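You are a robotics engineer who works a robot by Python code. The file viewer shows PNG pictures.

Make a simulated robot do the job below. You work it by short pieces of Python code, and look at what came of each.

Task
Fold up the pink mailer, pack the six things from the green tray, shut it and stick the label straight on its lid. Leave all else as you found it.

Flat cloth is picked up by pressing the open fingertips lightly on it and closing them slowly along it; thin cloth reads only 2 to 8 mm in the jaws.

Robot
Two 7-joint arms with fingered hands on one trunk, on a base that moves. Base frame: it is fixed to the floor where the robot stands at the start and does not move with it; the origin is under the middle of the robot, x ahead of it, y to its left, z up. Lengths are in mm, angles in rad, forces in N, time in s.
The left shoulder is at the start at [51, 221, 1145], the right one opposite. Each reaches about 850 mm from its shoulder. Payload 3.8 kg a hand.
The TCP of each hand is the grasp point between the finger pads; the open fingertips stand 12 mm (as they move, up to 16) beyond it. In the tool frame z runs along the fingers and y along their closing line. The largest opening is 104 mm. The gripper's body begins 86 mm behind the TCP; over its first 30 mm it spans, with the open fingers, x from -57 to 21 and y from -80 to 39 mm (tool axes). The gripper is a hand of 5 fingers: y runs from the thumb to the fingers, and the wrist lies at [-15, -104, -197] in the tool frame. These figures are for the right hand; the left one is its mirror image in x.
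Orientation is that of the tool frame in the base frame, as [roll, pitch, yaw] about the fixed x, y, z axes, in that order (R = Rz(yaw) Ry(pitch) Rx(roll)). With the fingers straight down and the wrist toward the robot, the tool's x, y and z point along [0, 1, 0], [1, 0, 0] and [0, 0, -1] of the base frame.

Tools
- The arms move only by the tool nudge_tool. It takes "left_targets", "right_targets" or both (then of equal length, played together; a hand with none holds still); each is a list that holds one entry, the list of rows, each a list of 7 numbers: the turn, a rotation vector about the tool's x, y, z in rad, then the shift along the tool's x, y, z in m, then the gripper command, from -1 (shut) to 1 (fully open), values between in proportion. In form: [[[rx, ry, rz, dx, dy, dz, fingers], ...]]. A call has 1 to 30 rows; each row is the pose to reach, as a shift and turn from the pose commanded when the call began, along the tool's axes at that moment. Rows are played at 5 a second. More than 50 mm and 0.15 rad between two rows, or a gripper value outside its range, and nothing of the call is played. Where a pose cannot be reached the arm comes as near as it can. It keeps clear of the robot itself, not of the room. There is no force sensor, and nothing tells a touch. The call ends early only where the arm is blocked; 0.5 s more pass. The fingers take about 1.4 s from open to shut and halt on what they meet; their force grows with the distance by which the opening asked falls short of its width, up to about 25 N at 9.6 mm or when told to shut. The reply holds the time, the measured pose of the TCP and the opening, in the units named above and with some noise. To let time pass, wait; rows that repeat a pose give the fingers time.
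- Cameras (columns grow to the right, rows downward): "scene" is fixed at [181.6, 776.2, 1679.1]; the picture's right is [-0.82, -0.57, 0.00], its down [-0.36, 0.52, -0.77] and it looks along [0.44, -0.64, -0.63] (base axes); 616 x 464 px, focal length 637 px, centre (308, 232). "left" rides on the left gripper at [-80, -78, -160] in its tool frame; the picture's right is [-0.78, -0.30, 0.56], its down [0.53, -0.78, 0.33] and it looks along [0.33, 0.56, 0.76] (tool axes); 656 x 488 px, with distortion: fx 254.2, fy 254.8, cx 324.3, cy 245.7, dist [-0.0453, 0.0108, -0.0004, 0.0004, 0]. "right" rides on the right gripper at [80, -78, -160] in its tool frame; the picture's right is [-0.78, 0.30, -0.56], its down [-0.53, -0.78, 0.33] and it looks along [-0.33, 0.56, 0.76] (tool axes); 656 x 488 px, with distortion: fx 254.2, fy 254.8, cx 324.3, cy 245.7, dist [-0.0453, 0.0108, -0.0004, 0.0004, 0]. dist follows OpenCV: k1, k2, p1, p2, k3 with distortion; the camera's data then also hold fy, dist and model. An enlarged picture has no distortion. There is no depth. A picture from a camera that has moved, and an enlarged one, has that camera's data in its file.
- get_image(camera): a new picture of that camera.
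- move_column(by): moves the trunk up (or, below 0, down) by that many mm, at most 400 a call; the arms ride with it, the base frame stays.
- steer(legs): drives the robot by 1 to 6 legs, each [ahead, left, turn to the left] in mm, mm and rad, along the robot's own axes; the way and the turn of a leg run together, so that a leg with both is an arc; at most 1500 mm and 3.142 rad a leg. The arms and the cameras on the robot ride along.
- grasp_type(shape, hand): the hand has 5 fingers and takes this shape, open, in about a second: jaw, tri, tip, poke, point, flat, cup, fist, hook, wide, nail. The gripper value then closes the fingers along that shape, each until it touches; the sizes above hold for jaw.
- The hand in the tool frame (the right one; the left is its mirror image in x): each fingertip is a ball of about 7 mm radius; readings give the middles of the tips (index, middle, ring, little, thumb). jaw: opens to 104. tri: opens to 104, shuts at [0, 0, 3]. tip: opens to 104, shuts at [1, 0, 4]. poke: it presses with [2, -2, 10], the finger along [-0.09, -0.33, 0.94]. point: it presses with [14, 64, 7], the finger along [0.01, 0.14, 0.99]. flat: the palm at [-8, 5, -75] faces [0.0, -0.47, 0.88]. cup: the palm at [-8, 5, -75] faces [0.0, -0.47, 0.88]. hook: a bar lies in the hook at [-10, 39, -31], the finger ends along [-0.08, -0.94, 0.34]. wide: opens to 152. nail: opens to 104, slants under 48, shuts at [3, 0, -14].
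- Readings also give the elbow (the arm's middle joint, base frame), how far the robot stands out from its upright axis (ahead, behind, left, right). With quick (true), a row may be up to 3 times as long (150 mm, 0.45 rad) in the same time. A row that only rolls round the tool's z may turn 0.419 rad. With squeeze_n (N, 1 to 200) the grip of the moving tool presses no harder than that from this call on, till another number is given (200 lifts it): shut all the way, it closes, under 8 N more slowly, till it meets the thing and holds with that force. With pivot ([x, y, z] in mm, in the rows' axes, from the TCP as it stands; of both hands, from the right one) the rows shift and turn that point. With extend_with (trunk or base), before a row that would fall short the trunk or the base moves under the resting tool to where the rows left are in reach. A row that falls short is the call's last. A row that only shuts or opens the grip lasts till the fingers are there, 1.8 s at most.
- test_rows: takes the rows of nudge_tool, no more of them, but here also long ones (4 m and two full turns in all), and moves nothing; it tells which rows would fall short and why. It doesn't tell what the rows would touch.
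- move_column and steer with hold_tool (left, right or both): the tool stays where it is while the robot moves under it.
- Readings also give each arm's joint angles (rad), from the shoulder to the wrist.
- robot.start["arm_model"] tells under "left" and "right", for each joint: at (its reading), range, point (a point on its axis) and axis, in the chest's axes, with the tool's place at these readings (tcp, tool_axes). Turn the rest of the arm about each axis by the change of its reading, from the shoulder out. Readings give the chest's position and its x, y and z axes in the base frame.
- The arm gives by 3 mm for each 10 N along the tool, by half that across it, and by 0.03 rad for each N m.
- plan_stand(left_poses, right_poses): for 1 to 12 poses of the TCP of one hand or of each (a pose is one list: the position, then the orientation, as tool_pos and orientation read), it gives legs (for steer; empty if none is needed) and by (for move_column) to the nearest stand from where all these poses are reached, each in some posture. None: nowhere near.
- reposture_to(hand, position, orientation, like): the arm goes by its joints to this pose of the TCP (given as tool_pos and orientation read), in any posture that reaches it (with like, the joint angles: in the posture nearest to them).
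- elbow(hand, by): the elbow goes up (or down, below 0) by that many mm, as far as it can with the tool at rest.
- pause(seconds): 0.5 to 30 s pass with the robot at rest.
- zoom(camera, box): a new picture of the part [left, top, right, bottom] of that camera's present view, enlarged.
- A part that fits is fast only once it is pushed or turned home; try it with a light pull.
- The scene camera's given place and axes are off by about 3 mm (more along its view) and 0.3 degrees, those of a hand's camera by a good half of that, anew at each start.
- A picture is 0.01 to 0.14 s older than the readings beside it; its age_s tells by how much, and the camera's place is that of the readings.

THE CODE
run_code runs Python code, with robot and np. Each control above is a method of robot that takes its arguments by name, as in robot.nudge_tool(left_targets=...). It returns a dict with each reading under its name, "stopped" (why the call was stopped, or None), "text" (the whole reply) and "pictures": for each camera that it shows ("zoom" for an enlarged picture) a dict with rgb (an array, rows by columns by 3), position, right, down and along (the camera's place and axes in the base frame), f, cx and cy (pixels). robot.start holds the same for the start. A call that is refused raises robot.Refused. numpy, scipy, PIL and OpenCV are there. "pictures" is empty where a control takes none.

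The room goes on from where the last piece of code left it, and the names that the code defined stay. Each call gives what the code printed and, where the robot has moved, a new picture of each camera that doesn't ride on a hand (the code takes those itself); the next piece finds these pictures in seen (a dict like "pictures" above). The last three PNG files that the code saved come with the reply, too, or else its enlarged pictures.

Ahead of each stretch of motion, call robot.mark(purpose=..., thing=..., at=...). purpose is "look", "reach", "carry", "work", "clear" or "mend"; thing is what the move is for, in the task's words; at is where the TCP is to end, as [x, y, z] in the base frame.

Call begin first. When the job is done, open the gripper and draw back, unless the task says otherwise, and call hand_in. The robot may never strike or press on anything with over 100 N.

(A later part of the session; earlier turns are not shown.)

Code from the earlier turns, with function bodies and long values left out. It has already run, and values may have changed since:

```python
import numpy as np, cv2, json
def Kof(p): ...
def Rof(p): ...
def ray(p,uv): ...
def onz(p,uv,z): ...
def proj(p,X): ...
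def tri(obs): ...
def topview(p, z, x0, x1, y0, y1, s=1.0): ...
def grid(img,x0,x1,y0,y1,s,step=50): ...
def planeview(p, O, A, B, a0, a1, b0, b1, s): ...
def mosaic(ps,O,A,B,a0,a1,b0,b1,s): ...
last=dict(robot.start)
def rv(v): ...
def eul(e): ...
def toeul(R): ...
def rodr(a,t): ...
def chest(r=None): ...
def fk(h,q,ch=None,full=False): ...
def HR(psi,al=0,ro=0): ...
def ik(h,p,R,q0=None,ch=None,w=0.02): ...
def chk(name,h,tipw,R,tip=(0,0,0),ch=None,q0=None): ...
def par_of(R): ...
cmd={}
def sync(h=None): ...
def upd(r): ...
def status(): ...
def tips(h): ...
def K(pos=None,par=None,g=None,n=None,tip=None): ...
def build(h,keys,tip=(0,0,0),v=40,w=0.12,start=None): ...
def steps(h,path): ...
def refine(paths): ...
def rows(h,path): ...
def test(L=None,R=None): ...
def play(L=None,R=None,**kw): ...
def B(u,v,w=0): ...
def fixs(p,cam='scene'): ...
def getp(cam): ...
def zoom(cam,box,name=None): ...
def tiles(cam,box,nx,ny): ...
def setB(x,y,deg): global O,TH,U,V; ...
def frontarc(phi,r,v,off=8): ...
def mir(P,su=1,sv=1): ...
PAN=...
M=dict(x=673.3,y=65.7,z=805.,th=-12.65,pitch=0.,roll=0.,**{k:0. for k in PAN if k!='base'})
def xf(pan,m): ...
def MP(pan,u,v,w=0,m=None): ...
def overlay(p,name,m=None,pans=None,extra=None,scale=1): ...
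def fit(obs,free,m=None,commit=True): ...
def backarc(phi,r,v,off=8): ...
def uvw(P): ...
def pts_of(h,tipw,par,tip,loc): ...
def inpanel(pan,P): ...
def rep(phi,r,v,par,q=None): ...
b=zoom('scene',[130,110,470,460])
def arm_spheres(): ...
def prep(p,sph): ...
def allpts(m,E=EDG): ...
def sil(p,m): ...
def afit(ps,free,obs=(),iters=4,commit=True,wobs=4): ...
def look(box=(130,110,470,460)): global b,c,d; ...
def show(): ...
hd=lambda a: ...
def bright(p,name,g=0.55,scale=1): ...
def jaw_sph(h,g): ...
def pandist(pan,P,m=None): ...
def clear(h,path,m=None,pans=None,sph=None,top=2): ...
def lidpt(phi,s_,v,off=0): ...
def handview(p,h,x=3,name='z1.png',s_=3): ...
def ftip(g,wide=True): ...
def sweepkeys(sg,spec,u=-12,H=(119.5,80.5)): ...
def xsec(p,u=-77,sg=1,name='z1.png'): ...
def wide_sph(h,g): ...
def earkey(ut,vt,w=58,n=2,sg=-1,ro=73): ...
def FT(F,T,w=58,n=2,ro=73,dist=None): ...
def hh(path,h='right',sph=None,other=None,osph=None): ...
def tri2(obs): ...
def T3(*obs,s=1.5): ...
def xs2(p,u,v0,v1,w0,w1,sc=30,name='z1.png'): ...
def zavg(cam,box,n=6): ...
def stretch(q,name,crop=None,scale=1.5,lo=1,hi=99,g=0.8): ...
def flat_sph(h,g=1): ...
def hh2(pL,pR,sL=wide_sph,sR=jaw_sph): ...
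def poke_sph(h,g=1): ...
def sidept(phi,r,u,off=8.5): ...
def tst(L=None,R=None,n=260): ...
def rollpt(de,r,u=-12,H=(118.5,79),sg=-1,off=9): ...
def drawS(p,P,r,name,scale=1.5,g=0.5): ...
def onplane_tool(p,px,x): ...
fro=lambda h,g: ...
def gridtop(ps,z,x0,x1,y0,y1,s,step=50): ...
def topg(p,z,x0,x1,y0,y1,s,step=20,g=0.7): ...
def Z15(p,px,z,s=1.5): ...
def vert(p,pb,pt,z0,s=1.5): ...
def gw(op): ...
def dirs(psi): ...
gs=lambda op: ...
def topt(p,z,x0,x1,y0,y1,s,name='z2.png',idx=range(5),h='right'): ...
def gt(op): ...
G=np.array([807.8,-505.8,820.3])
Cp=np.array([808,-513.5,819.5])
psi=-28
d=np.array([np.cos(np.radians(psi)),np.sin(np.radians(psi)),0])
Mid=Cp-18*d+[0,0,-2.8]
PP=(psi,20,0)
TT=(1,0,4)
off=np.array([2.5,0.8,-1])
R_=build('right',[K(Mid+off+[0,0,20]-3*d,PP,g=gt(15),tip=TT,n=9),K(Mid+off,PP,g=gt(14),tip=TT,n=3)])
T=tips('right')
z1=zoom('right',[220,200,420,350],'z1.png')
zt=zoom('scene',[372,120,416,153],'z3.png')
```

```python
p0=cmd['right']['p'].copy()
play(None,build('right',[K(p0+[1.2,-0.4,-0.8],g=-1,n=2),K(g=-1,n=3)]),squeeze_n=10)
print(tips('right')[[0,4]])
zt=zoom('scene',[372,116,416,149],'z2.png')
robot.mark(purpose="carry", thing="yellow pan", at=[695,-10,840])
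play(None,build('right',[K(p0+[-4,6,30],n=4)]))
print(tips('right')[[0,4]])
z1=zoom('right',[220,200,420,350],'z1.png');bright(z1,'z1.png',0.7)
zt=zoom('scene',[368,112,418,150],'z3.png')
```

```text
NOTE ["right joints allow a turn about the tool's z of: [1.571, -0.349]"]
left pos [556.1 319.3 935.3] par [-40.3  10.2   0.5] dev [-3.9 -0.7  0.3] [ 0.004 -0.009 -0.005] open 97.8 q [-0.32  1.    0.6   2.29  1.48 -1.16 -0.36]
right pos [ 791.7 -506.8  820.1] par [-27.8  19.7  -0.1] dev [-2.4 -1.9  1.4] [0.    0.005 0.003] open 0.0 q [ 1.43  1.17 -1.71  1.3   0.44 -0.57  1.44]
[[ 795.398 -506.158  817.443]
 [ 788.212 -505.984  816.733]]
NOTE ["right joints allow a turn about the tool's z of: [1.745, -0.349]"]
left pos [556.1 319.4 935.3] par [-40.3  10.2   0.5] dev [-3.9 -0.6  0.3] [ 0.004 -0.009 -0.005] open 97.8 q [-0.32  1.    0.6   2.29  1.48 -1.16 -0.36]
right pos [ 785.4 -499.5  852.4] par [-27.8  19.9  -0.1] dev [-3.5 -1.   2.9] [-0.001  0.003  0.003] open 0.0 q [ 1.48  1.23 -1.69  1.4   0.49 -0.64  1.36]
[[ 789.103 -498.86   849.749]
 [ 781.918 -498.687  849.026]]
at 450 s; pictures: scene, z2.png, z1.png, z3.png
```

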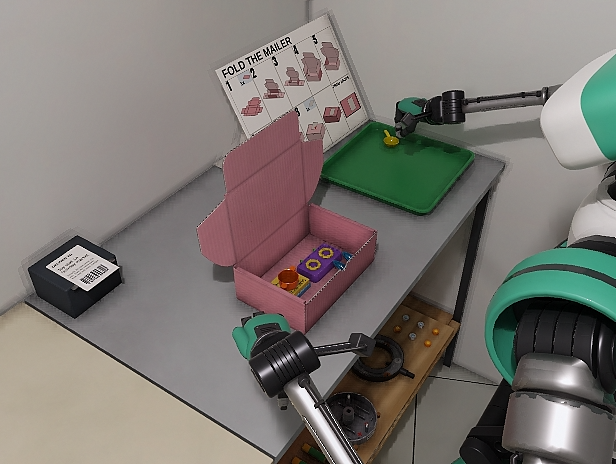

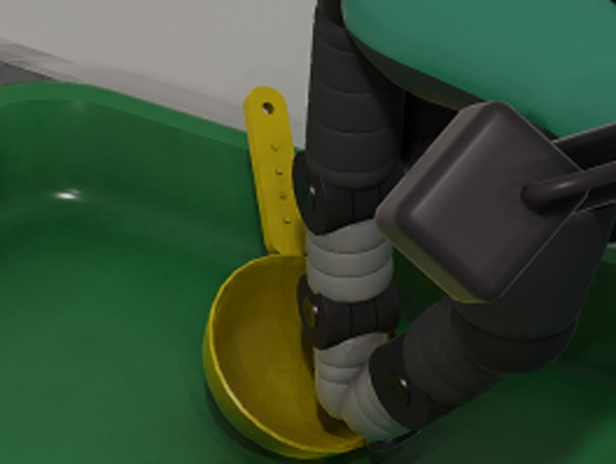

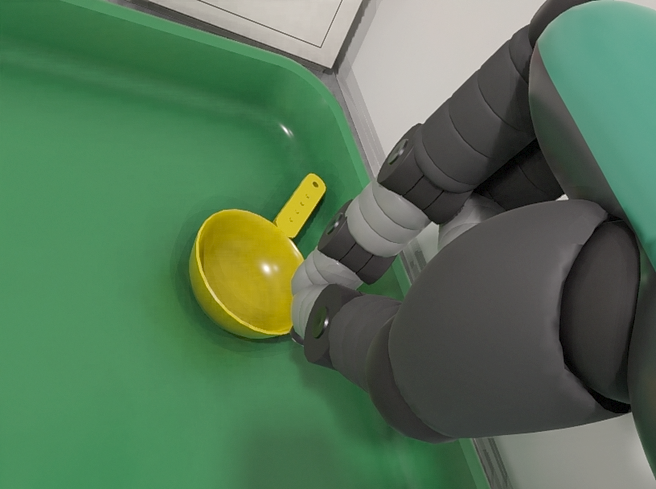

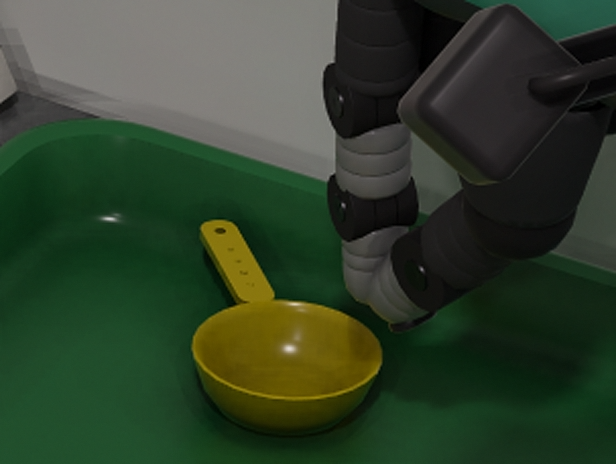

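```python
for z in (818,819.5,821): print(z,Z15(z1,(252,272),z,s=1).round(1),Z15(zt,(287,349.5),z,s=1).round(1))
print(T3((z1,(252,272)),(zt,(287,349.5)),s=1),T3((z1,(316,184)),(zt,(220,231)),s=1),T3((z1,(285,228)),(zt,(256,298)),s=1))
for psi in (5,10,14,18):
    R_=build('right',[K([806,-504,850],(psi,0,0),g=0.5,n=7),K([810,-505,822],(psi,0,0),g=0.1,n=3)])
    print(psi,tst(None,R_,120))
```

```text
818 [ 816.1 -512.7  818. ] [ 811.  -511.5  818. ]
819.5 [ 815.1 -511.4  819.5] [ 809.9 -509.3  819.5]
821 [ 814.1 -510.1  821. ] [ 808.8 -507.   821. ]
[ 812.72  -510.965  819.241] [ 845.574 -541.652  823.35 ] [ 829.602 -528.179  818.43 ]
5 every row is in reach
10 every row is in reach
14 right hand would fall short: row 13 (row 13: the arm is stretched; short by 13.0 mm and 0.0 rad; the last pose is in rea
18 right hand would fall short: row 11, 12, 13 (row 11: the arm is stretched; short by 5.0 mm and 0.0 rad; the last pose is
at 450 s; pictures: scene
```

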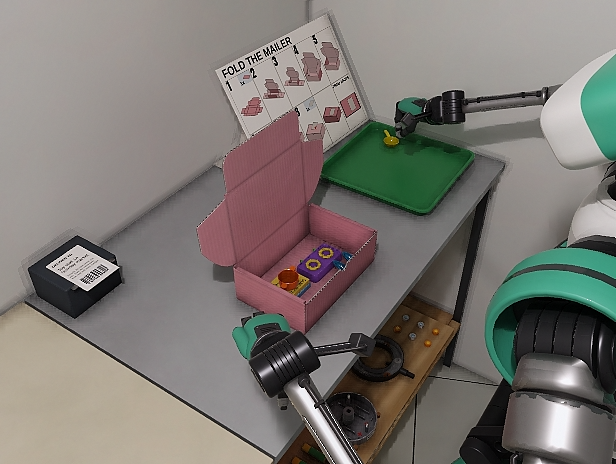

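```python
for par in ((10,1.5,-4),(13,1.5,-4),(16,2,-5),(19,2,-5)):
    R_=build('right',[K([811,-508,850],par,g=0.5,n=9),K([816.5,-509,821.5],par,g=0.1,n=3)])
    print(par,tst(None,R_,120))
```

```text
(10, 1.5, -4) every row is in reach
(13, 1.5, -4) every row is in reach
(16, 2, -5) every row is in reach
(19, 2, -5) right hand would fall short: row 14 (row 14: the arm is stretched; short by 6.0 mm and 0.0 rad; the last pose is in reac
at 450 s; pictures: scene
```

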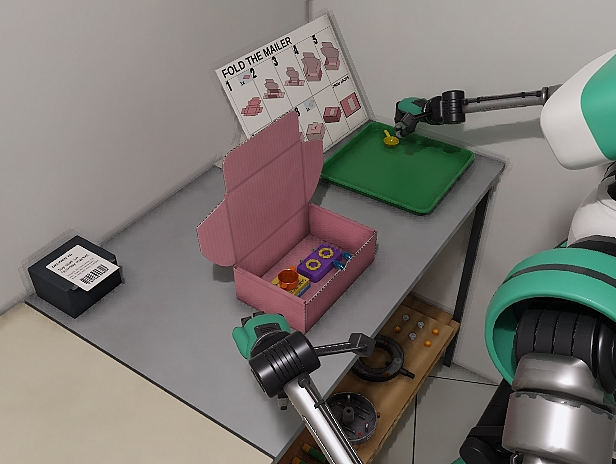

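```python
robot.mark(purpose="mend", thing="yellow pan", at=[813,-511,822])
PP=(13,1.5,-4)
play(None,build('right',[K([813,-508,850],PP,g=1,n=9)]))
r=robot.grasp_type(shape='tri',hand='right');upd(r);cmd['right']['g']=1
print(last['right_fingertips'],last['right_opening'])
play(None,build('right',[K([815.5,-509.5,836],PP,g=gt(54),n=4),K(g=gt(54),n=1)]))
print(last['right_fingertips']);print(tips('right'))
z1=zoom('right',[200,180,440,360],'z1.png');bright(z1,'z1.png',0.7)
zt=zoom('scene',[368,112,418,150],'z3.png')
```

```text
NOTE ["right joints allow a turn about the tool's z of: [1.745, 0.0]"]
left pos [556.3 319.4 935.2] par [-40.3  10.2   0.5] dev [-3.7 -0.6  0.2] [ 0.004 -0.009 -0.005] open 97.8 q [-0.32  1.    0.6   2.29  1.48 -1.16 -0.36]
right pos [ 810.  -509.9  851.9] par [12.8  1.4 -4.1] dev [-3.  -1.9  1.9] [-0.003  0.002 -0.003] open 70.5 q [ 1.52  0.88 -1.56  0.56  2.02 -0.81 -0.76]
[[9.7, 58.4, 3.2], [-9.5, 53.8, 4.3], [-24.4, -6.8, -54.6], [-35.5, -7.7, -61.2], [-0.6, -58.8, 0.8]] 93.7
NOTE ["right joints allow a turn about the tool's z of: [0.175, 0.0]"]
left pos [556.1 319.3 935.3] par [-40.3  10.2   0.5] dev [-3.9 -0.7  0.3] [ 0.004 -0.009 -0.005] open 97.8 q [-0.32  1.    0.6   2.29  1.48 -1.16 -0.36]
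right pos [ 812.1 -509.   838. ] par [12.7  1.6 -3.8] dev [-3.4  0.5  2. ] [ 0.003 -0.002 -0.005] open 53.4 q [ 1.48  0.83 -1.53  0.47  2.05 -0.81 -0.83]
[[8.8, 33.8, 3.5], [-8.4, 34.9, 3.8], [-24.4, -6.8, -54.6], [-35.5, -7.7, -61.2], [-0.2, -34.4, 3.2]]
[[ 843.255 -493.133  834.884]
 [ 848.122 -509.646  835.768]
 [ 808.51  -531.037  893.895]
 [ 809.792 -541.651  901.195]
 [ 778.754 -517.026  833.841]]
at 455 s; pictures: scene, z1.png, z3.png
```

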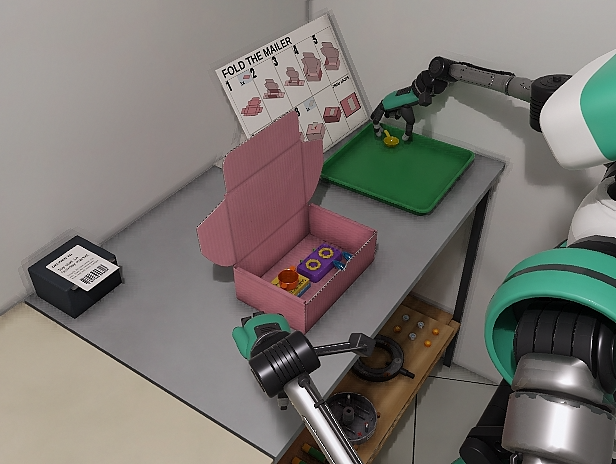

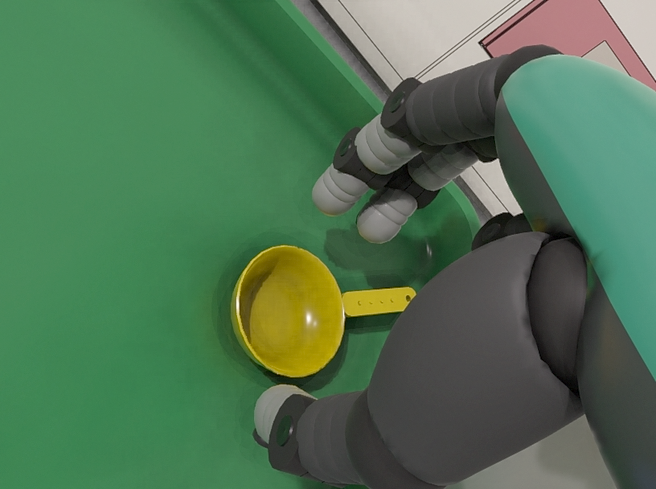

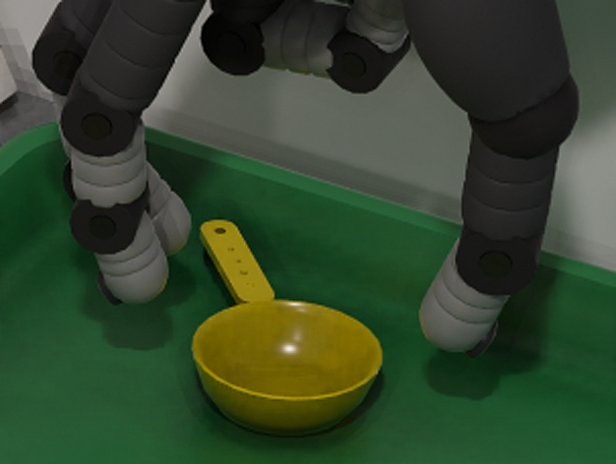

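```python
T=tips('right')
ti=T3((z1,(332,193)),(zt,(135,272)),s=1);tm=T3((z1,(380,219)),(zt,(160,224)),s=1);tt=T3((z1,(281,412)),(zt,(451,320)),s=1)
c=T3((z1,(291.5,311)),(zt,(287,349.5)),s=1)
print(ti-T[0],tm-T[1],tt-T[4],c)
print([np.round(proj(z1,T[i]),0) for i in (0,1,4)],[np.round(proj(zt,T[i]),0) for i in (0,1,4)])
print((T[0]+T[1])/4+T[4]/2)
```

```text
[-3.137  0.736  3.656] [-4.282  0.926  5.814] [ 1.156 -0.505  0.437] [ 812.522 -510.261  819.807]
[array([[325., 197.]]), array([[368., 223.]]), array([[271., 425.]])] [array([[116., 272.]]), array([[135., 229.]]), array([[442., 319.]])]
[ 812.222 -509.208  834.583]
at 455 s; pictures: none, as the robot has not moved
```

```python
G=np.array([815.8,-510.2,821.0])
play(None,build('right',[K(G,PP,g=gt(50),n=3),K(g=gt(50),n=1)]),squeeze_n=6)
T=tips('right');print(T[[0,1,4]],(T[0]+T[1])/4+T[4]/2)
```

```text
NOTE ["right joints allow a turn about the tool's z of: [0.0, 0.0]"]
left pos [556.1 319.3 935.3] par [-40.3  10.2   0.5] dev [-3.9 -0.7  0.3] [ 0.004 -0.009 -0.005] open 97.8 q [-0.32  1.    0.6   2.29  1.48 -1.16 -0.36]
right pos [ 812.7 -510.8  822.3] par [12.8  1.5 -4. ] dev [-3.1 -0.6  1.3] [ 0.001 -0.    -0.003] open 49.6 q [ 1.45  0.77 -1.49  0.36  2.08 -0.82 -0.9 ]
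[[ 841.132 -494.294  818.651]
 [ 845.695 -511.159  819.876]
 [ 780.533 -519.119  818.573]] [ 811.973 -510.923  818.918]
at 456 s; pictures: scene
```

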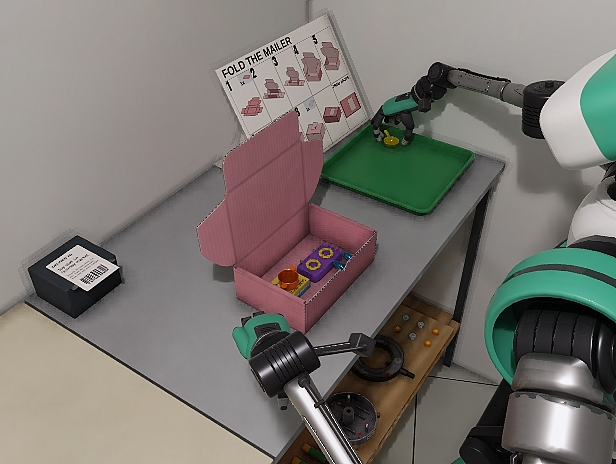

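```python
play(None,build('right',[K(g=-1,n=1),K(g=-1,n=3)]),squeeze_n=6)
T=tips('right');print(T[[0,1,4]],(T[0]+T[1])/4+T[4]/2)
z1=zoom('right',[200,180,440,360],'z1.png');bright(z1,'z1.png',0.7)
zt=zoom('scene',[368,112,418,150],'z3.png')
```

```text
NOTE ["right joints allow a turn about the tool's z of: [0.0, 0.0]"]
left pos [555.7 319.6 935.3] par [-40.3  10.2   0.5] dev [-4.3 -0.4  0.3] [ 0.004 -0.009 -0.005] open 97.8 q [-0.32  1.    0.6   2.29  1.48 -1.16 -0.36]
right pos [ 812.1 -511.5  824. ] par [12.6  1.5 -4. ] dev [-3.7 -1.3  3. ] [-0.     0.001 -0.007] open 30.1 q [ 1.45  0.77 -1.49  0.36  2.08 -0.82 -0.9 ]
[[ 830.678 -498.813  819.741]
 [ 833.793 -515.978  821.346]
 [ 789.266 -516.182  819.963]] [ 810.751 -511.789  820.253]
at 458 s; pictures: scene, z1.png, z3.png
```

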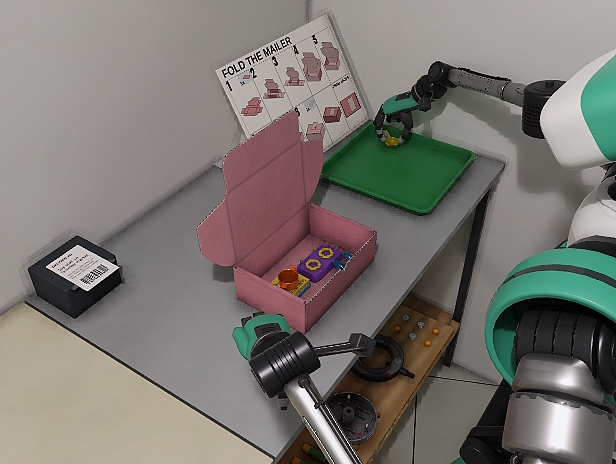

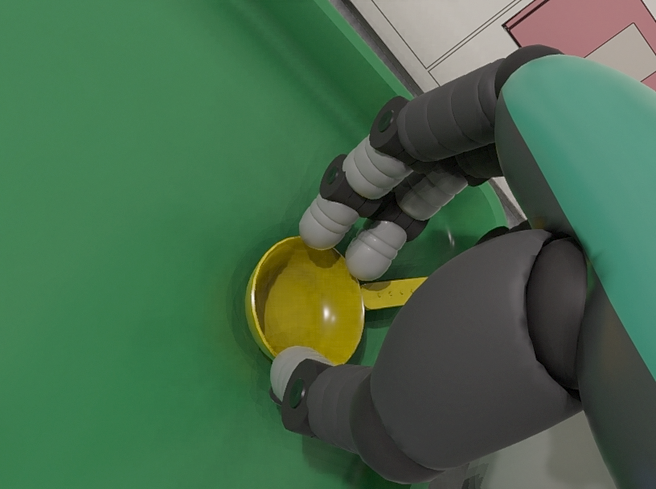

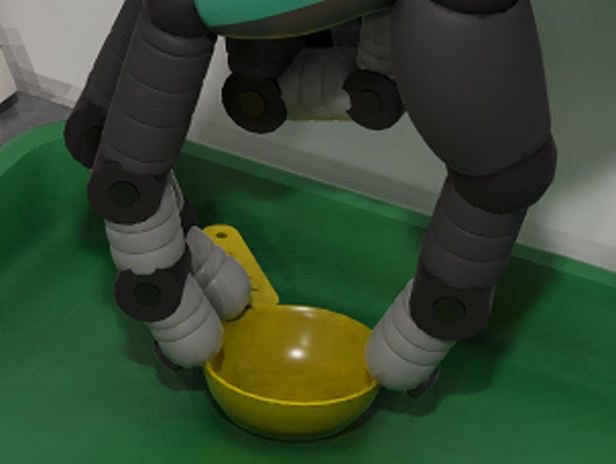

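```python
G=np.array([814.5,-510.8,817.0]);PP=(11,2,-4.5)
R_=build('right',[K(g=gt(48),n=2),K(G,PP,g=gt(48),n=2),K(g=gt(48),n=1)])
print(tst(None,R_))
play(None,R_,squeeze_n=6)
T=tips('right');print(T[[0,1,4]],(T[0]+T[1])/4+T[4]/2)
zt=zoom('scene',[368,112,418,150],'z2.png')
```

```text
every row is in reach
NOTE ["right joints allow a turn about the tool's z of: [0.0, 0.0]"]
left pos [556.1 319.3 935.4] par [-40.3  10.2   0.5] dev [-3.9 -0.7  0.4] [ 0.004 -0.009 -0.005] open 97.8 q [-0.32  1.    0.6   2.29  1.48 -1.16 -0.36]
right pos [ 811.3 -511.5  818.7] par [10.8  1.8 -4.2] dev [-3.2 -0.7  1.7] [ 0.004  0.005 -0.004] open 48.4 q [ 1.44  0.82 -1.52  0.47  2.04 -0.76 -0.8 ]
[[ 840.5   -497.381  814.423]
 [ 843.786 -515.28   816.471]
 [ 779.819 -517.194  814.586]] [ 810.981 -511.762  815.017]
at 460 s; pictures: scene, z2.png
```

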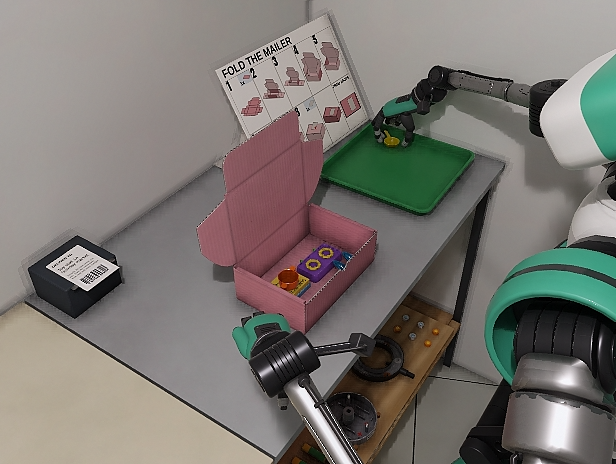

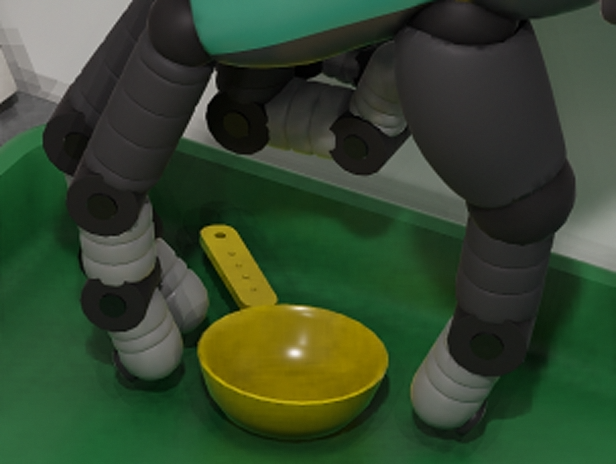

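```python
play(None,build('right',[K(g=-1,n=1),K(g=-1,n=3)]),squeeze_n=6)
T=tips('right');print(T[[0,1,4]],(T[0]+T[1])/4+T[4]/2)
def circ(T):
    A=2*(T[1:,:2]-T[0,:2]);b=(T[1:,:2]**2).sum(1)-(T[0,:2]**2).sum();c=np.linalg.solve(A,b);return c,np.linalg.norm(T[0,:2]-c)
print(circ(T[[0,1,4]]))
z1=zoom('right',[200,180,440,360],'z1.png');bright(z1,'z1.png',0.7)
zt=zoom('scene',[368,112,418,150],'z3.png')
```

```text
NOTE ["right joints allow a turn about the tool's z of: [0.0, 0.0]"]
left pos [556.1 319.3 935.3] par [-40.3  10.2   0.5] dev [-3.9 -0.7  0.3] [ 0.004 -0.009 -0.005] open 97.8 q [-0.32  1.    0.6   2.29  1.48 -1.16 -0.36]
right pos [ 811.5 -511.3  818.9] par [10.8  1.8 -4.2] dev [-3.  -0.5  1.9] [ 0.004  0.005 -0.004] open 29.8 q [ 1.44  0.82 -1.52  0.46  2.04 -0.76 -0.8 ]
[[ 830.928 -498.76   814.299]
 [ 833.243 -515.903  816.655]
 [ 787.119 -516.923  815.395]] [ 809.602 -512.127  815.436]
(array([ 810.046, -510.308]), np.float64(23.86211461714911))
at 462 s; pictures: scene, z1.png, z3.png
```

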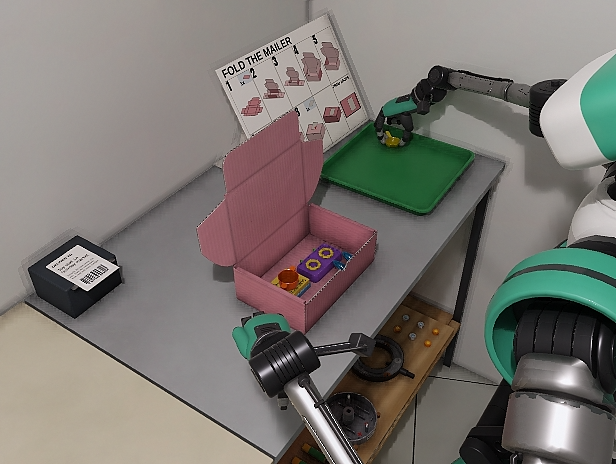

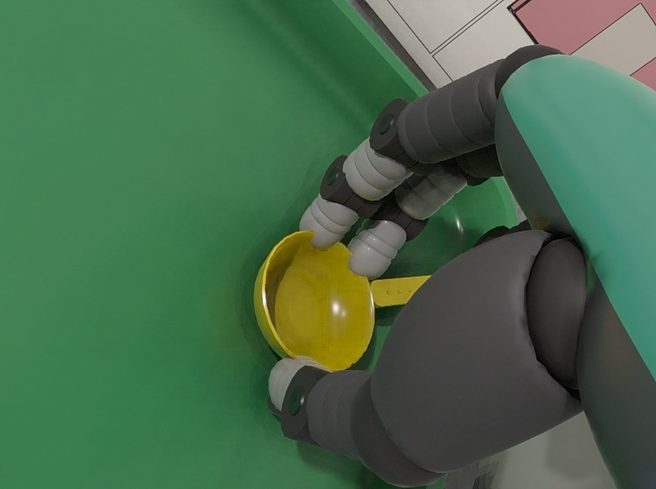

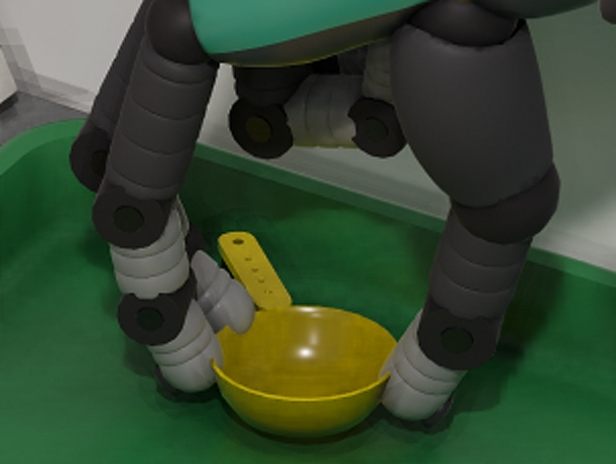

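```python
robot.mark(purpose="carry", thing="yellow pan", at=[708,-1,838])
play(None,build('right',[K(G+[-1,1,8],n=2),K(G+[-5,5,30],n=3)]))
T=tips('right');print(T[[0,1,4]],circ(T[[0,1,4]]))
z1=zoom('right',[200,180,440,360],'z1.png');bright(z1,'z1.png',0.7)
zt=zoom('scene',[368,112,418,150],'z3.png')
```

```text
NOTE ["right joints allow a turn about the tool's z of: [0.175, -0.175]"]
left pos [556.  319.3 935.4] par [-40.3  10.2   0.5] dev [-4.  -0.7  0.4] [ 0.004 -0.009 -0.005] open 97.8 q [-0.32  1.    0.6   2.29  1.48 -1.16 -0.36]
right pos [ 805.8 -506.7  848.4] par [10.8  1.8 -4.4] dev [-3.7 -0.9  1.4] [ 0.002  0.005 -0.004] open 30.5 q [ 1.51  0.94 -1.56  0.68  1.94 -0.76 -0.65]
[[ 825.229 -494.169  843.782]
 [ 827.543 -511.307  846.172]
 [ 781.297 -511.587  844.238]] (array([ 804.386, -505.709]), np.float64(23.824834399897803))
at 463 s; pictures: scene, z1.png, z3.png
```

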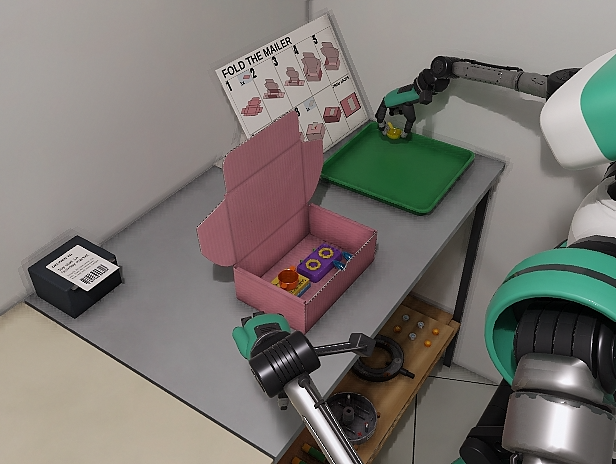

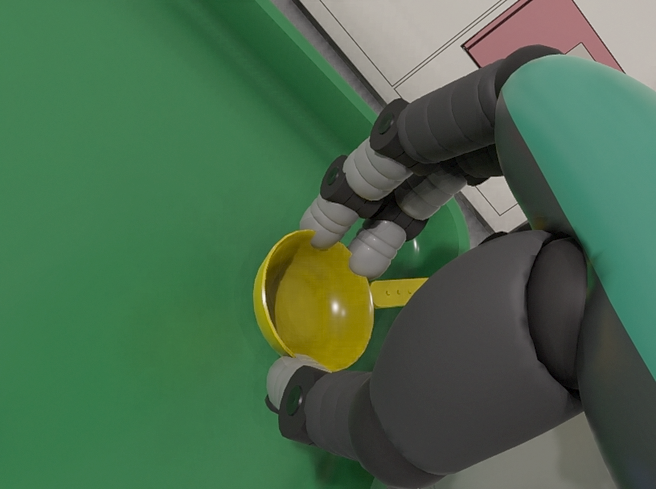

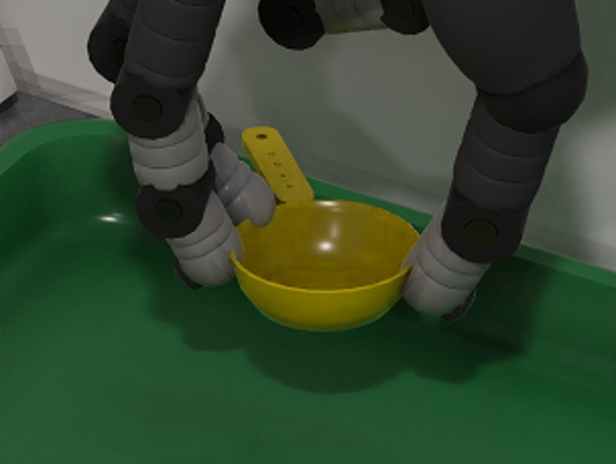

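```python
Pt=np.array([707,-1,0])+[1.4+2.5,-1+1.2,0]
keys=[K([765,-420,865],PP,n=4),K([700,-280,905],PP,n=5),K([688,-150,922],PP,n=4),K([700,-35,905],PP,n=4),K([Pt[0],Pt[1],868],PP,n=3),K([Pt[0],Pt[1],837],PP,n=4)]
R_=build('right',keys)
print(tst(None,R_))
clear('right',R_[7:],sph=gs(36))
```

```text
every row is in reach
0 [  10. -334.   93.] [(134, 'flR', 'f0mid'), (187, 'oR', 'cam')] low 887 thtip
1 [   2. -304.  100.] [(108, 'flR', 'f0mid'), (162, 'oR', 'f0dist')] low 893 thtip
2 [  -3. -273.  106.] [(83, 'flR', 'f0mid'), (132, 'oR', 'f0tip')] low 899 thtip
3 [  -7. -239.  111.] [(62, 'flR', 'f0mid'), (101, 'oR', 'f0tip')] low 905 thtip
4 [ -10. -206.  115.] [(52, 'flR', 'f0mid'), (72, 'oR', 'f0tip')] low 909 thtip
5 [ -11. -174.  117.] [(46, 'oR', 'f0tip'), (46, 'sR', 'f0tip')] low 910 thtip
6 [ -10. -142.  116.] [(28, 'oR', 'f0tip'), (28, 'sR', 'f0tip')] low 909 thtip
7 [  -7. -109.  112.] [(22, 'iR', 'thtip'), (22, 'sR', 'thtip')] low 905 thtip
8 [ -3. -80. 106.] [(27, 'iR', 'f2tip'), (27, 'sR', 'f2tip')] low 900 thtip
9 [  0. -59. 100.] [(33, 'lid', 'f3mid'), (36, 'iR', 'f2tip')] low 893 thtip
10 [  4. -43.  90.] [(28, 'lid', 'f3mid'), (41, 'iR', 'f3tip')] low 883 thtip
11 [  9. -30.  75.] [(22, 'lid', 'f3mid'), (34, 'back', 'f2dist')] low 869 thtip
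12 [ 11. -25.  63.] [(19, 'lid', 'f3mid'), (26, 'back', 'f3mid')] low 856 thtip
13 [ 11. -25.  54.] [(18, 'lid', 'f3mid'), (21, 'back', 'f3mid')] low 847 thtip
14 [ 11. -25.  45.] [(17, 'lid', 'f3mid'), (18, 'back', 'f3mid')] low 839 thtip
15 [ 11. -25.  38.] [(17, 'back', 'f3mid'), (17, 'lid', 'f3mid')] low 831 thtip
16 [ 11. -25.  32.] [(16, 'back', 'f3mid'), (18, 'lid', 'f3mid')] low 825 thtip
at 463 s; pictures: scene
```

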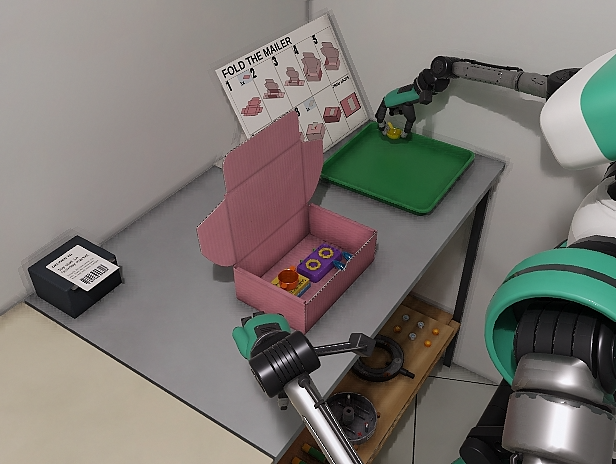

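```python
play(None,R_)
T=tips('right');print(T[[0,1,4]],circ(T[[0,1,4]]))
z1=zoom('right',[200,180,440,360],'z1.png');bright(z1,'z1.png',0.7)
zs=zoom('scene',[270,220,370,295],'z2.png');bright(zs,'z2.png',0.7)
```

```text
NOTE ["right joints allow a turn about the tool's z of: [2.094, -2.269]"]
left pos [556.1 319.4 935.2] par [-40.3  10.2   0.5] dev [-3.9 -0.6  0.2] [ 0.004 -0.009 -0.005] open 97.8 q [-0.32  1.    0.6   2.29  1.48 -1.16 -0.36]
right pos [709.5  -1.8 839.6] par [10.8  1.9 -4.5] dev [-1.4 -1.   2.6] [-0.001  0.002 -0.004] open 29.8 q [ 1.66  0.5  -1.83  1.73  0.78 -1.1   1.29]
[[728.939  10.722 834.998]
 [731.25   -6.41  837.438]
 [685.009  -6.702 835.389]] (array([708.093,  -0.811]), np.float64(23.823868422966136))
at 468 s; pictures: scene, z1.png, z2.png
```

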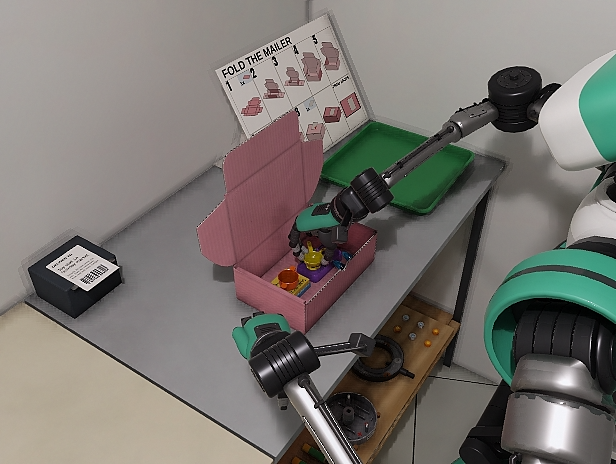

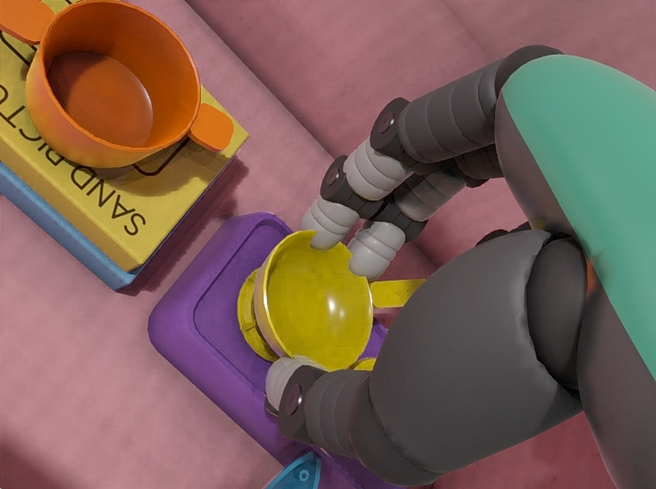

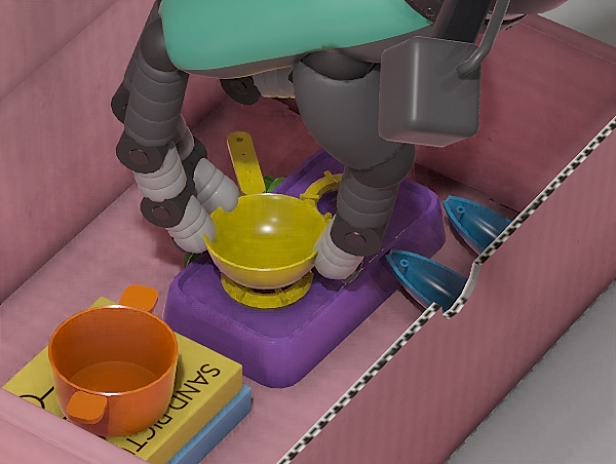

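```python
look((170,90,400,345))
m_=afit([b,c],['x','y','th','back','lid','tuck','flL','flR'],commit=False)
overlay(b,'z2.png',m=m_,scale=1.5);overlay(c,'z3.png',m=m_,scale=1.5);
print({k:PAN[k] for k in ('lid','tuck','flL','back')})
```

```text
{'x': 700.9, 'y': 25.7, 'th': -0.6, 'back': 84.6, 'lid': 2.3, 'tuck': -0.6, 'flL': -6.3, 'flR': 1.4} pts [198, 205] median 1.39
{'lid': ('back', (157, 0), (0, -1), [(157, -112.5), (311, -112.5), (311, 112.5), (157, 112.5)]), 'tuck': ('lid', (311, 0), (0, -1), [(311, -107.5), (364, -107.5), (378, -101.5), (384, -87), (384, 87), (378, 101.5), (364, 107.5), (311, 107.5)]), 'flL': ('lid', (0, 112.5), (1, 0), [(160, 112.5), (162, 125), (168, 137), (176, 147), (200, 167), (224, 180.5), (282, 180.5), (305, 112.5)]), 'back': ('base', (79, 0), (0, -1), [(79, -120), (157, -120), (157, 120), (79, 120)])}
at 468 s; pictures: z2.png, z3.png
```

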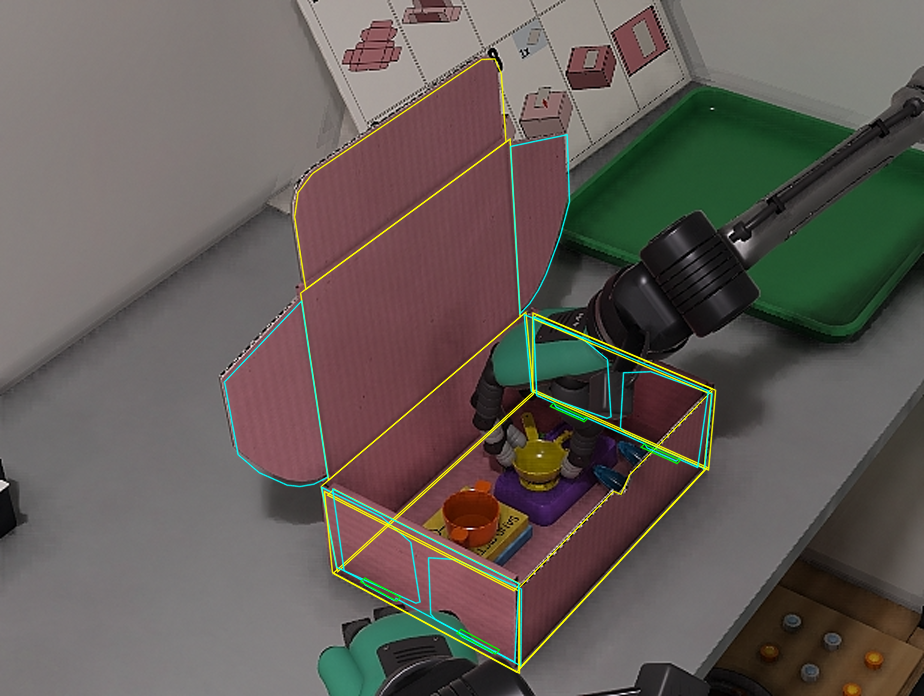

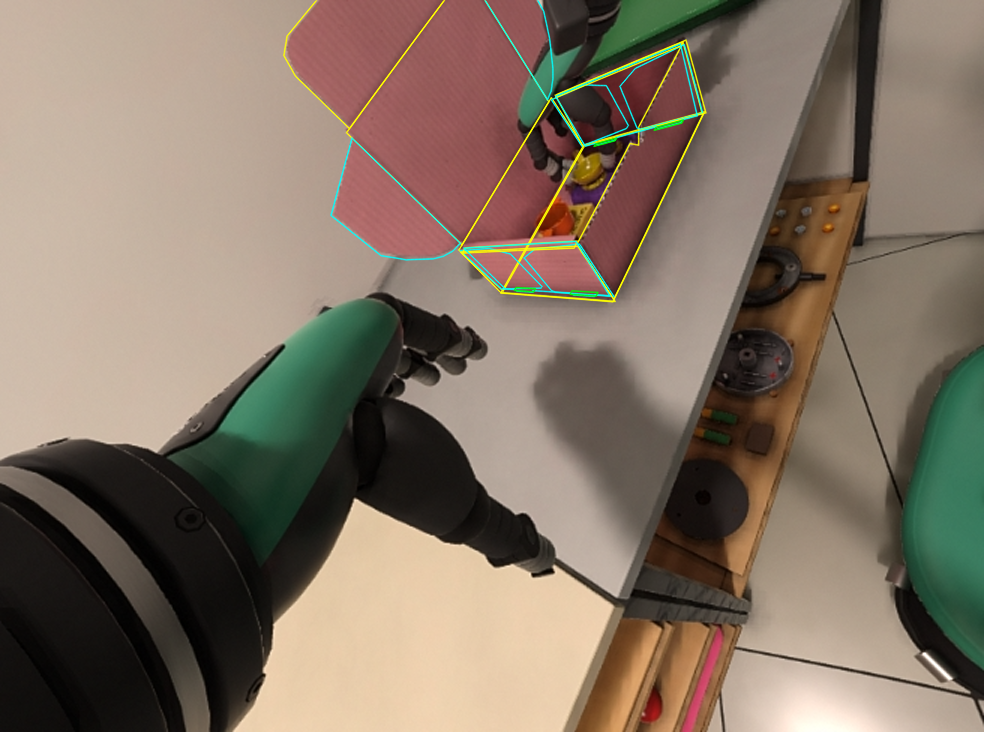

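```python
M.update(x=700.6,y=25.0,th=-0.5,back=84.5,lid=1.5,tuck=0,flL=-3,flR=0);setB(M['x'],M['y'],M['th'])
PKL=(-2,-0.5,3);PKR=(2,-0.5,3)
def flappt(side,beta,s,d,off=9.4,m=None):
    mm=dict(m or M);mm['fl'+side]=beta
    return np.ravel(MP('fl'+side,157+s,(112.5+d)*(1 if side=='L' else -1),-off,mm))
for be in (-12,0,30,60,100): print(be,uvw(flappt('L',be,52,46)).round(1),uvw(flappt('R',be,52,46)).round(1))
p0=cmd['right']['p'].copy()
Rrel=build('right',[K(p0+[0,0,-2],n=1),K(p0+[0,0,-2],g=gt(48),n=2),K(p0+[-3,0,25],g=gt(50),n=3),K(B(-28,-12,85),(25,0,0),g=gt(50),n=4)])
print(tst(None,Rrel));clear('right',Rrel)
Rh=build('right',[K(B(-34,-5,30),(30,0,0),tip=PKR,n=3),K(B(-34,-5,7),tip=PKR,n=2),K(B(-34,-5,-3),tip=PKR,n=3)],start=Rrel[-1])
clear('right',Rh,sph=poke_sph,top=3)
```

```text
-12 [107.8 155.7 127.3] [ 107.8 -155.7  127.3]
0 [ 98.5 158.5 127.9] [  98.5 -158.5  127.9]
30 [ 74.4 156.5 129.6] [  74.4 -156.5  129.6]
60 [ 54.6 142.8 131. ] [  54.6 -142.8  131. ]
100 [ 43.5 112.8 131.8] [  43.5 -112.8  131.8]
every row is in reach
0 [ 11. -26.  30.] [(18, 'base', 'f0tip'), (27, 'back', 'f3mid')] low 823 f0tip
1 [ 11. -26.  30.] [(19, 'base', 'thtip'), (20, 'back', 'f3mid')] low 824 thtip
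2 [ 11. -26.  30.] [(13, 'back', 'f3mid'), (15, 'lid', 'f3mid')] low 823 thtip
3 [ 10. -26.  35.] [(13, 'back', 'f3mid'), (14, 'lid', 'f3mid')] low 829 thtip
4 [  9. -26.  46.] [(15, 'lid', 'f3mid'), (16, 'back', 'f3mid')] low 840 thtip
5 [  8. -26.  57.] [(17, 'lid', 'f3mid'), (22, 'back', 'f3mid')] low 850 thtip
6 [  4. -25.  65.] [(21, 'lid', 'f3mid'), (29, 'back', 'f3mid')] low 858 thtip
7 [ -4. -22.  72.] [(27, 'lid', 'f3mid'), (30, 'front', 'thdist')] low 866 thtip
8 [-15. -17.  79.] [(24, 'front', 'thdist'), (36, 'lid', 'f3mid')] low 873 thtip
9 [-28. -12.  85.] [(14, 'front', 'thtip'), (46, 'lid', 'f3mid')] low 878 f1tip
0 [-30.  -9.  65.] [(21, 'front', 'thdist'), (55, 'base', 'f0tip'), (72, 'lid', 'f2mid')] low 860 f0tip
1 [-32.  -7.  48.] [(10, 'front', 'thdist'), (37, 'base', 'f0tip'), (71, 'iR', 'f3tip')] low 842 f0tip
2 [-33.  -6.  33.] [(2, 'front', 'thmid'), (22, 'base', 'f0tip'), (66, 'iR', 'palm2')] low 828 f0tip
3 [-33.  -6.  19.] [(-6, 'front', 'thmid'), (9, 'base', 'f0tip'), (60, 'iR', 'palm2')] low 814 f0tip
4 [-33.  -6.  10.] [(-6, 'front', 'thmid'), (0, 'base', 'f0tip'), (56, 'iR', 'palm2')] low 804 f0tip
5 [-33.  -6.   5.] [(-6, 'front', 'thmid'), (-5, 'base', 'f0tip'), (54, 'iR', 'body')] low 800 f0tip
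6 [-33.  -6.   1.] [(-8, 'base', 'f0tip'), (-6, 'front', 'thmid'), (51, 'iR', 'body')] low 796 f0tip
7 [-33.  -6.   0.] [(-6, 'base', 'f0tip'), (-6, 'front', 'thmid'), (51, 'iR', 'body')] low 794 f0tip
at 468 s; pictures: scene
```

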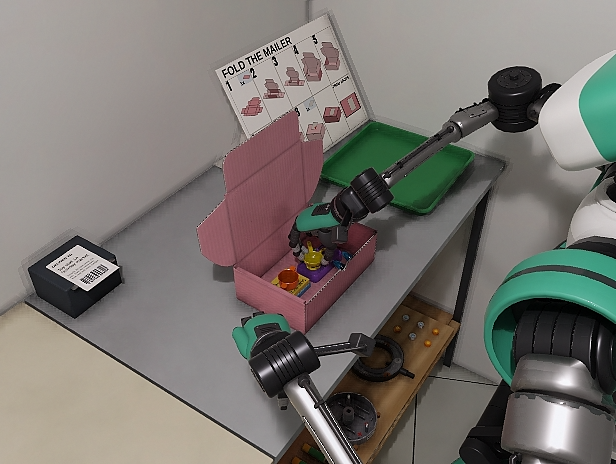

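```python
OBS={'pot':('c',(8,55),22,44),'poth':('c',(12,30),7,44),'pan':('c',(8,-25),21,35),'stove':('b',(-18,36,-92,2),21),'cards':('b',(-14,44,13,97),22),'toy':('b',(-69,-16,-101,-44),15)}
def clobs(h,s_,sph):
    S,nm=sph(h,s_['g']);P=uvw(s_['p']+S[:,:3]@s_['R'].T);res=[]
    for k,o in OBS.items():
        if o[0]=='c': dh=np.maximum(0,np.linalg.norm(P[:,:2]-o[1],axis=1)-o[2]);dz=np.maximum(0,P[:,2]-o[3])
        else:
            a=o[1];dh=np.hypot(np.maximum(0,np.maximum(a[0]-P[:,0],P[:,0]-a[1])),np.maximum(0,np.maximum(a[2]-P[:,1],P[:,1]-a[3])));dz=np.maximum(0,P[:,2]-o[2])
        dd=np.hypot(dh,dz)-S[:,3];j=dd.argmin();res.append((round(float(dd[j])),k,nm[j]))
    return sorted(res)[:3]
for u,v,par in ((-43,5,(88,0,0)),(-43,5,(80,0,-3)),(-40,5,(80,0,-5))):
    s_=dict(p=B(u,v,2)-HR(*par)@np.array(PKR),R=HR(*par),g=1)
    clear('right',[s_],sph=poke_sph,pans=['front','lid','back','iR','iL']);print(clobs('right',s_,poke_sph))
def sweep(side,bs,s=52,d=46,psi1=12,ro=70):
    sg=1 if side=='L' else -1
    return [K(flappt(side,be,s,d),(sg*psi1*max(be,0)/100,0,-sg*ro),tip=PKL if side=='L' else PKR,n=1) for be in bs]
BS=list(np.arange(-8,101,9.0))
La=build('left',[K([680,335,945],(-20,5,-35),g=1,n=5),K(flappt('L',-14,52,46)+[4,60,5],(0,0,-68),tip=PKL,n=6),K(flappt('L',-14,52,46),(0,0,-70),tip=PKL,n=3)])
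Ls=build('left',sweep('L',BS),start=La[-1],tip=PKL)
print(len(La),tst(La+Ls,None))
clear('left',La[4:],sph=poke_sph)
clear('left',Ls,m=[dict(M,flL=max(-3,be)) for be in BS],sph=lambda h,g:tuple(x[1:] for x in poke_sph(h,g)),top=3)
```

```text
0 [-41.   5.   5.] [(18, 'front', 'thbase'), (53, 'iR', 'body')] low 800 f0tip
[(0, 'pot', 'f2mid'), (1, 'poth', 'f3mid'), (15, 'cards', 'f2mid')]
0 [-41.   5.   5.] [(8, 'front', 'thbase'), (53, 'iR', 'body')] low 800 f0tip
[(3, 'pot', 'f2mid'), (6, 'poth', 'f3mid'), (17, 'cards', 'f2mid')]
0 [-38.   5.   5.] [(8, 'front', 'thbase'), (54, 'iR', 'body')] low 800 f0tip
[(3, 'pot', 'f2mid'), (6, 'poth', 'f2mid'), (15, 'stove', 'f0tip')]
14 every row is in reach
0 [-23. 310. 140.] [(163, 'flL', 'f0mid'), (185, 'oL', 'f0tip')] low 936 f0tip
1 [  3. 306. 140.] [(145, 'flL', 'f0tip'), (181, 'oL', 'f0tip')] low 936 f0tip
2 [ 33. 294. 138.] [(118, 'flL', 'f0tip'), (170, 'oL', 'f0tip')] low 935 f3mid
3 [ 62. 278. 137.] [(91, 'flL', 'f0tip'), (154, 'oL', 'f0tip')] low 925 f3mid
4 [ 88. 258. 135.] [(66, 'flL', 'f0tip'), (134, 'lid', 'f0tip')] low 917 f3mid
5 [106. 238. 133.] [(47, 'flL', 'f0tip'), (114, 'lid', 'f0tip')] low 910 f3mid
6 [113. 219. 131.] [(32, 'flL', 'f0tip'), (97, 'lid', 'f0tip')] low 906 f3mid
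7 [113. 200. 130.] [(19, 'flL', 'f0tip'), (79, 'lid', 'f0tip')] low 903 f3mid
8 [112. 180. 128.] [(11, 'flL', 'f0tip'), (59, 'lid', 'f0tip')] low 900 f3mid
9 [110. 159. 126.] [(4, 'flL', 'thdist'), (38, 'lid', 'f0tip')] low 898 f3mid
0 [105. 160. 127.] [(9, 'flL', 'thdist'), (56, 'lid', 'f0dist'), (75, 'back', 'f0dist')] low 899 f3mid
1 [ 98. 162. 127.] [(6, 'flL', 'f0dist'), (56, 'lid', 'f0dist'), (74, 'oL', 'f0dist')] low 899 f3mid
2 [ 91. 163. 128.] [(9, 'flL', 'f0dist'), (56, 'lid', 'f0dist'), (73, 'oL', 'f0dist')] low 900 f3mid
3 [ 83. 162. 128.] [(9, 'flL', 'thdist'), (55, 'lid', 'f0dist'), (72, 'oL', 'f0dist')] low 900 f3mid
4 [ 76. 161. 129.] [(10, 'flL', 'thdist'), (54, 'lid', 'f0dist'), (71, 'oL', 'f0dist')] low 901 f3mid
5 [ 69. 158. 129.] [(11, 'flL', 'thdist'), (52, 'lid', 'f0dist'), (70, 'oL', 'f0dist')] low 901 f3mid
6 [ 63. 154. 130.] [(13, 'flL', 'thdist'), (51, 'lid', 'f0dist'), (68, 'oL', 'f0dist')] low 902 f3mid
7 [ 57. 149. 130.] [(15, 'flL', 'thdist'), (49, 'lid', 'f0dist'), (65, 'oL', 'f0dist')] low 902 f3mid
8 [ 53. 144. 130.] [(18, 'flL', 'f0dist'), (47, 'lid', 'f0dist'), (63, 'oL', 'f0dist')] low 902 f3mid
9 [ 49. 138. 131.] [(18, 'flL', 'f0dist'), (45, 'lid', 'f0dist'), (60, 'oL', 'f0dist')] low 903 f3mid
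10 [ 46. 131. 131.] [(18, 'flL', 'f0dist'), (42, 'lid', 'f0dist'), (58, 'oL', 'f0dist')] low 903 f3mid
11 [ 44. 124. 131.] [(18, 'flL', 'f0dist'), (40, 'lid', 'f0dist'), (56, 'oL', 'f0dist')] low 903 f3mid
12 [ 43. 116. 131.] [(17, 'flL', 'f0dist'), (37, 'lid', 'f0dist'), (52, 'oL', 'f2mid')] low 903 f3mid
at 468 s; pictures: scene
```

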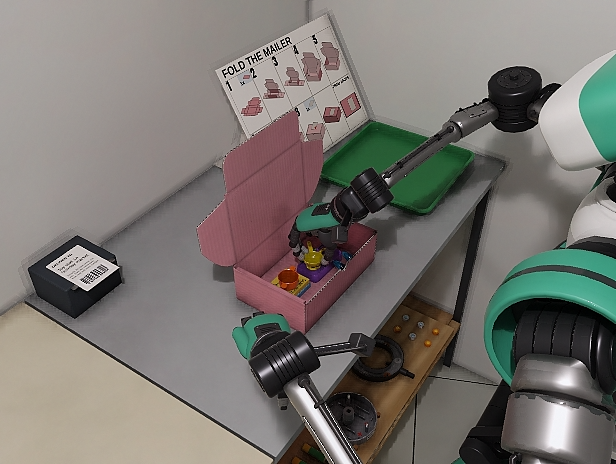

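```python
HP=(86,0,-3)
Rrel=build('right',[K(p0+[0,0,-2],n=1),K(p0+[0,0,-2],g=gt(48),n=3),K(p0+[-3,0,28],g=gt(48),n=3),K(B(-15,-16,72),(42,0,-3),g=gt(44),n=4),K(B(-42,-8,62),HP,g=gt(44),n=6)])
print(tst(None,Rrel));clear('right',Rrel[6:]);print([clobs('right',s_,jaw_sph)[0] for s_ in Rrel[6:]])
```

```text
every row is in reach
0 [  8. -26.  60.] [(18, 'lid', 'f3mid'), (24, 'back', 'f3mid')] low 853 thtip
1 [  4. -25.  65.] [(20, 'lid', 'f3mid'), (28, 'back', 'f3mid')] low 858 thtip
2 [ -2. -22.  68.] [(23, 'lid', 'f3mid'), (32, 'back', 'f3mid')] low 862 thtip
3 [ -9. -19.  71.] [(27, 'lid', 'f3mid'), (31, 'front', 'thdist')] low 865 f0tip
4 [-15. -16.  72.] [(29, 'front', 'thdist'), (32, 'lid', 'f3mid')] low 866 f0tip
5 [-20. -14.  72.] [(27, 'front', 'thdist'), (38, 'lid', 'f3mid')] low 865 f0tip
6 [-25. -13.  71.] [(26, 'front', 'thdist'), (44, 'lid', 'f3mid')] low 865 f0tip
7 [-29. -11.  70.] [(24, 'front', 'thdist'), (51, 'lid', 'f3mid')] low 864 f0tip
8 [-34. -10.  69.] [(24, 'front', 'thdist'), (57, 'base', 'f0tip')] low 862 f0tip
9 [-38.  -9.  66.] [(23, 'front', 'thdist'), (54, 'base', 'f0tip')] low 859 f0tip
10 [-42.  -8.  62.] [(23, 'front', 'thdist'), (51, 'base', 'f0tip')] low 856 f0tip
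[(16, 'pan', 'thtip'), (20, 'pan', 'f0tip'), (23, 'pan', 'f0tip'), (24, 'poth', 'f0tip'), (22, 'poth', 'f0tip'), (23, 'poth', 'f0tip'), (24, 'poth', 'f1tip'), (23, 'poth', 'f1tip'), (23, 'poth', 'f2tip'), (21, 'poth', 'f2tip'), (19, 'pot', 'f2tip')]
at 468 s; pictures: scene
```

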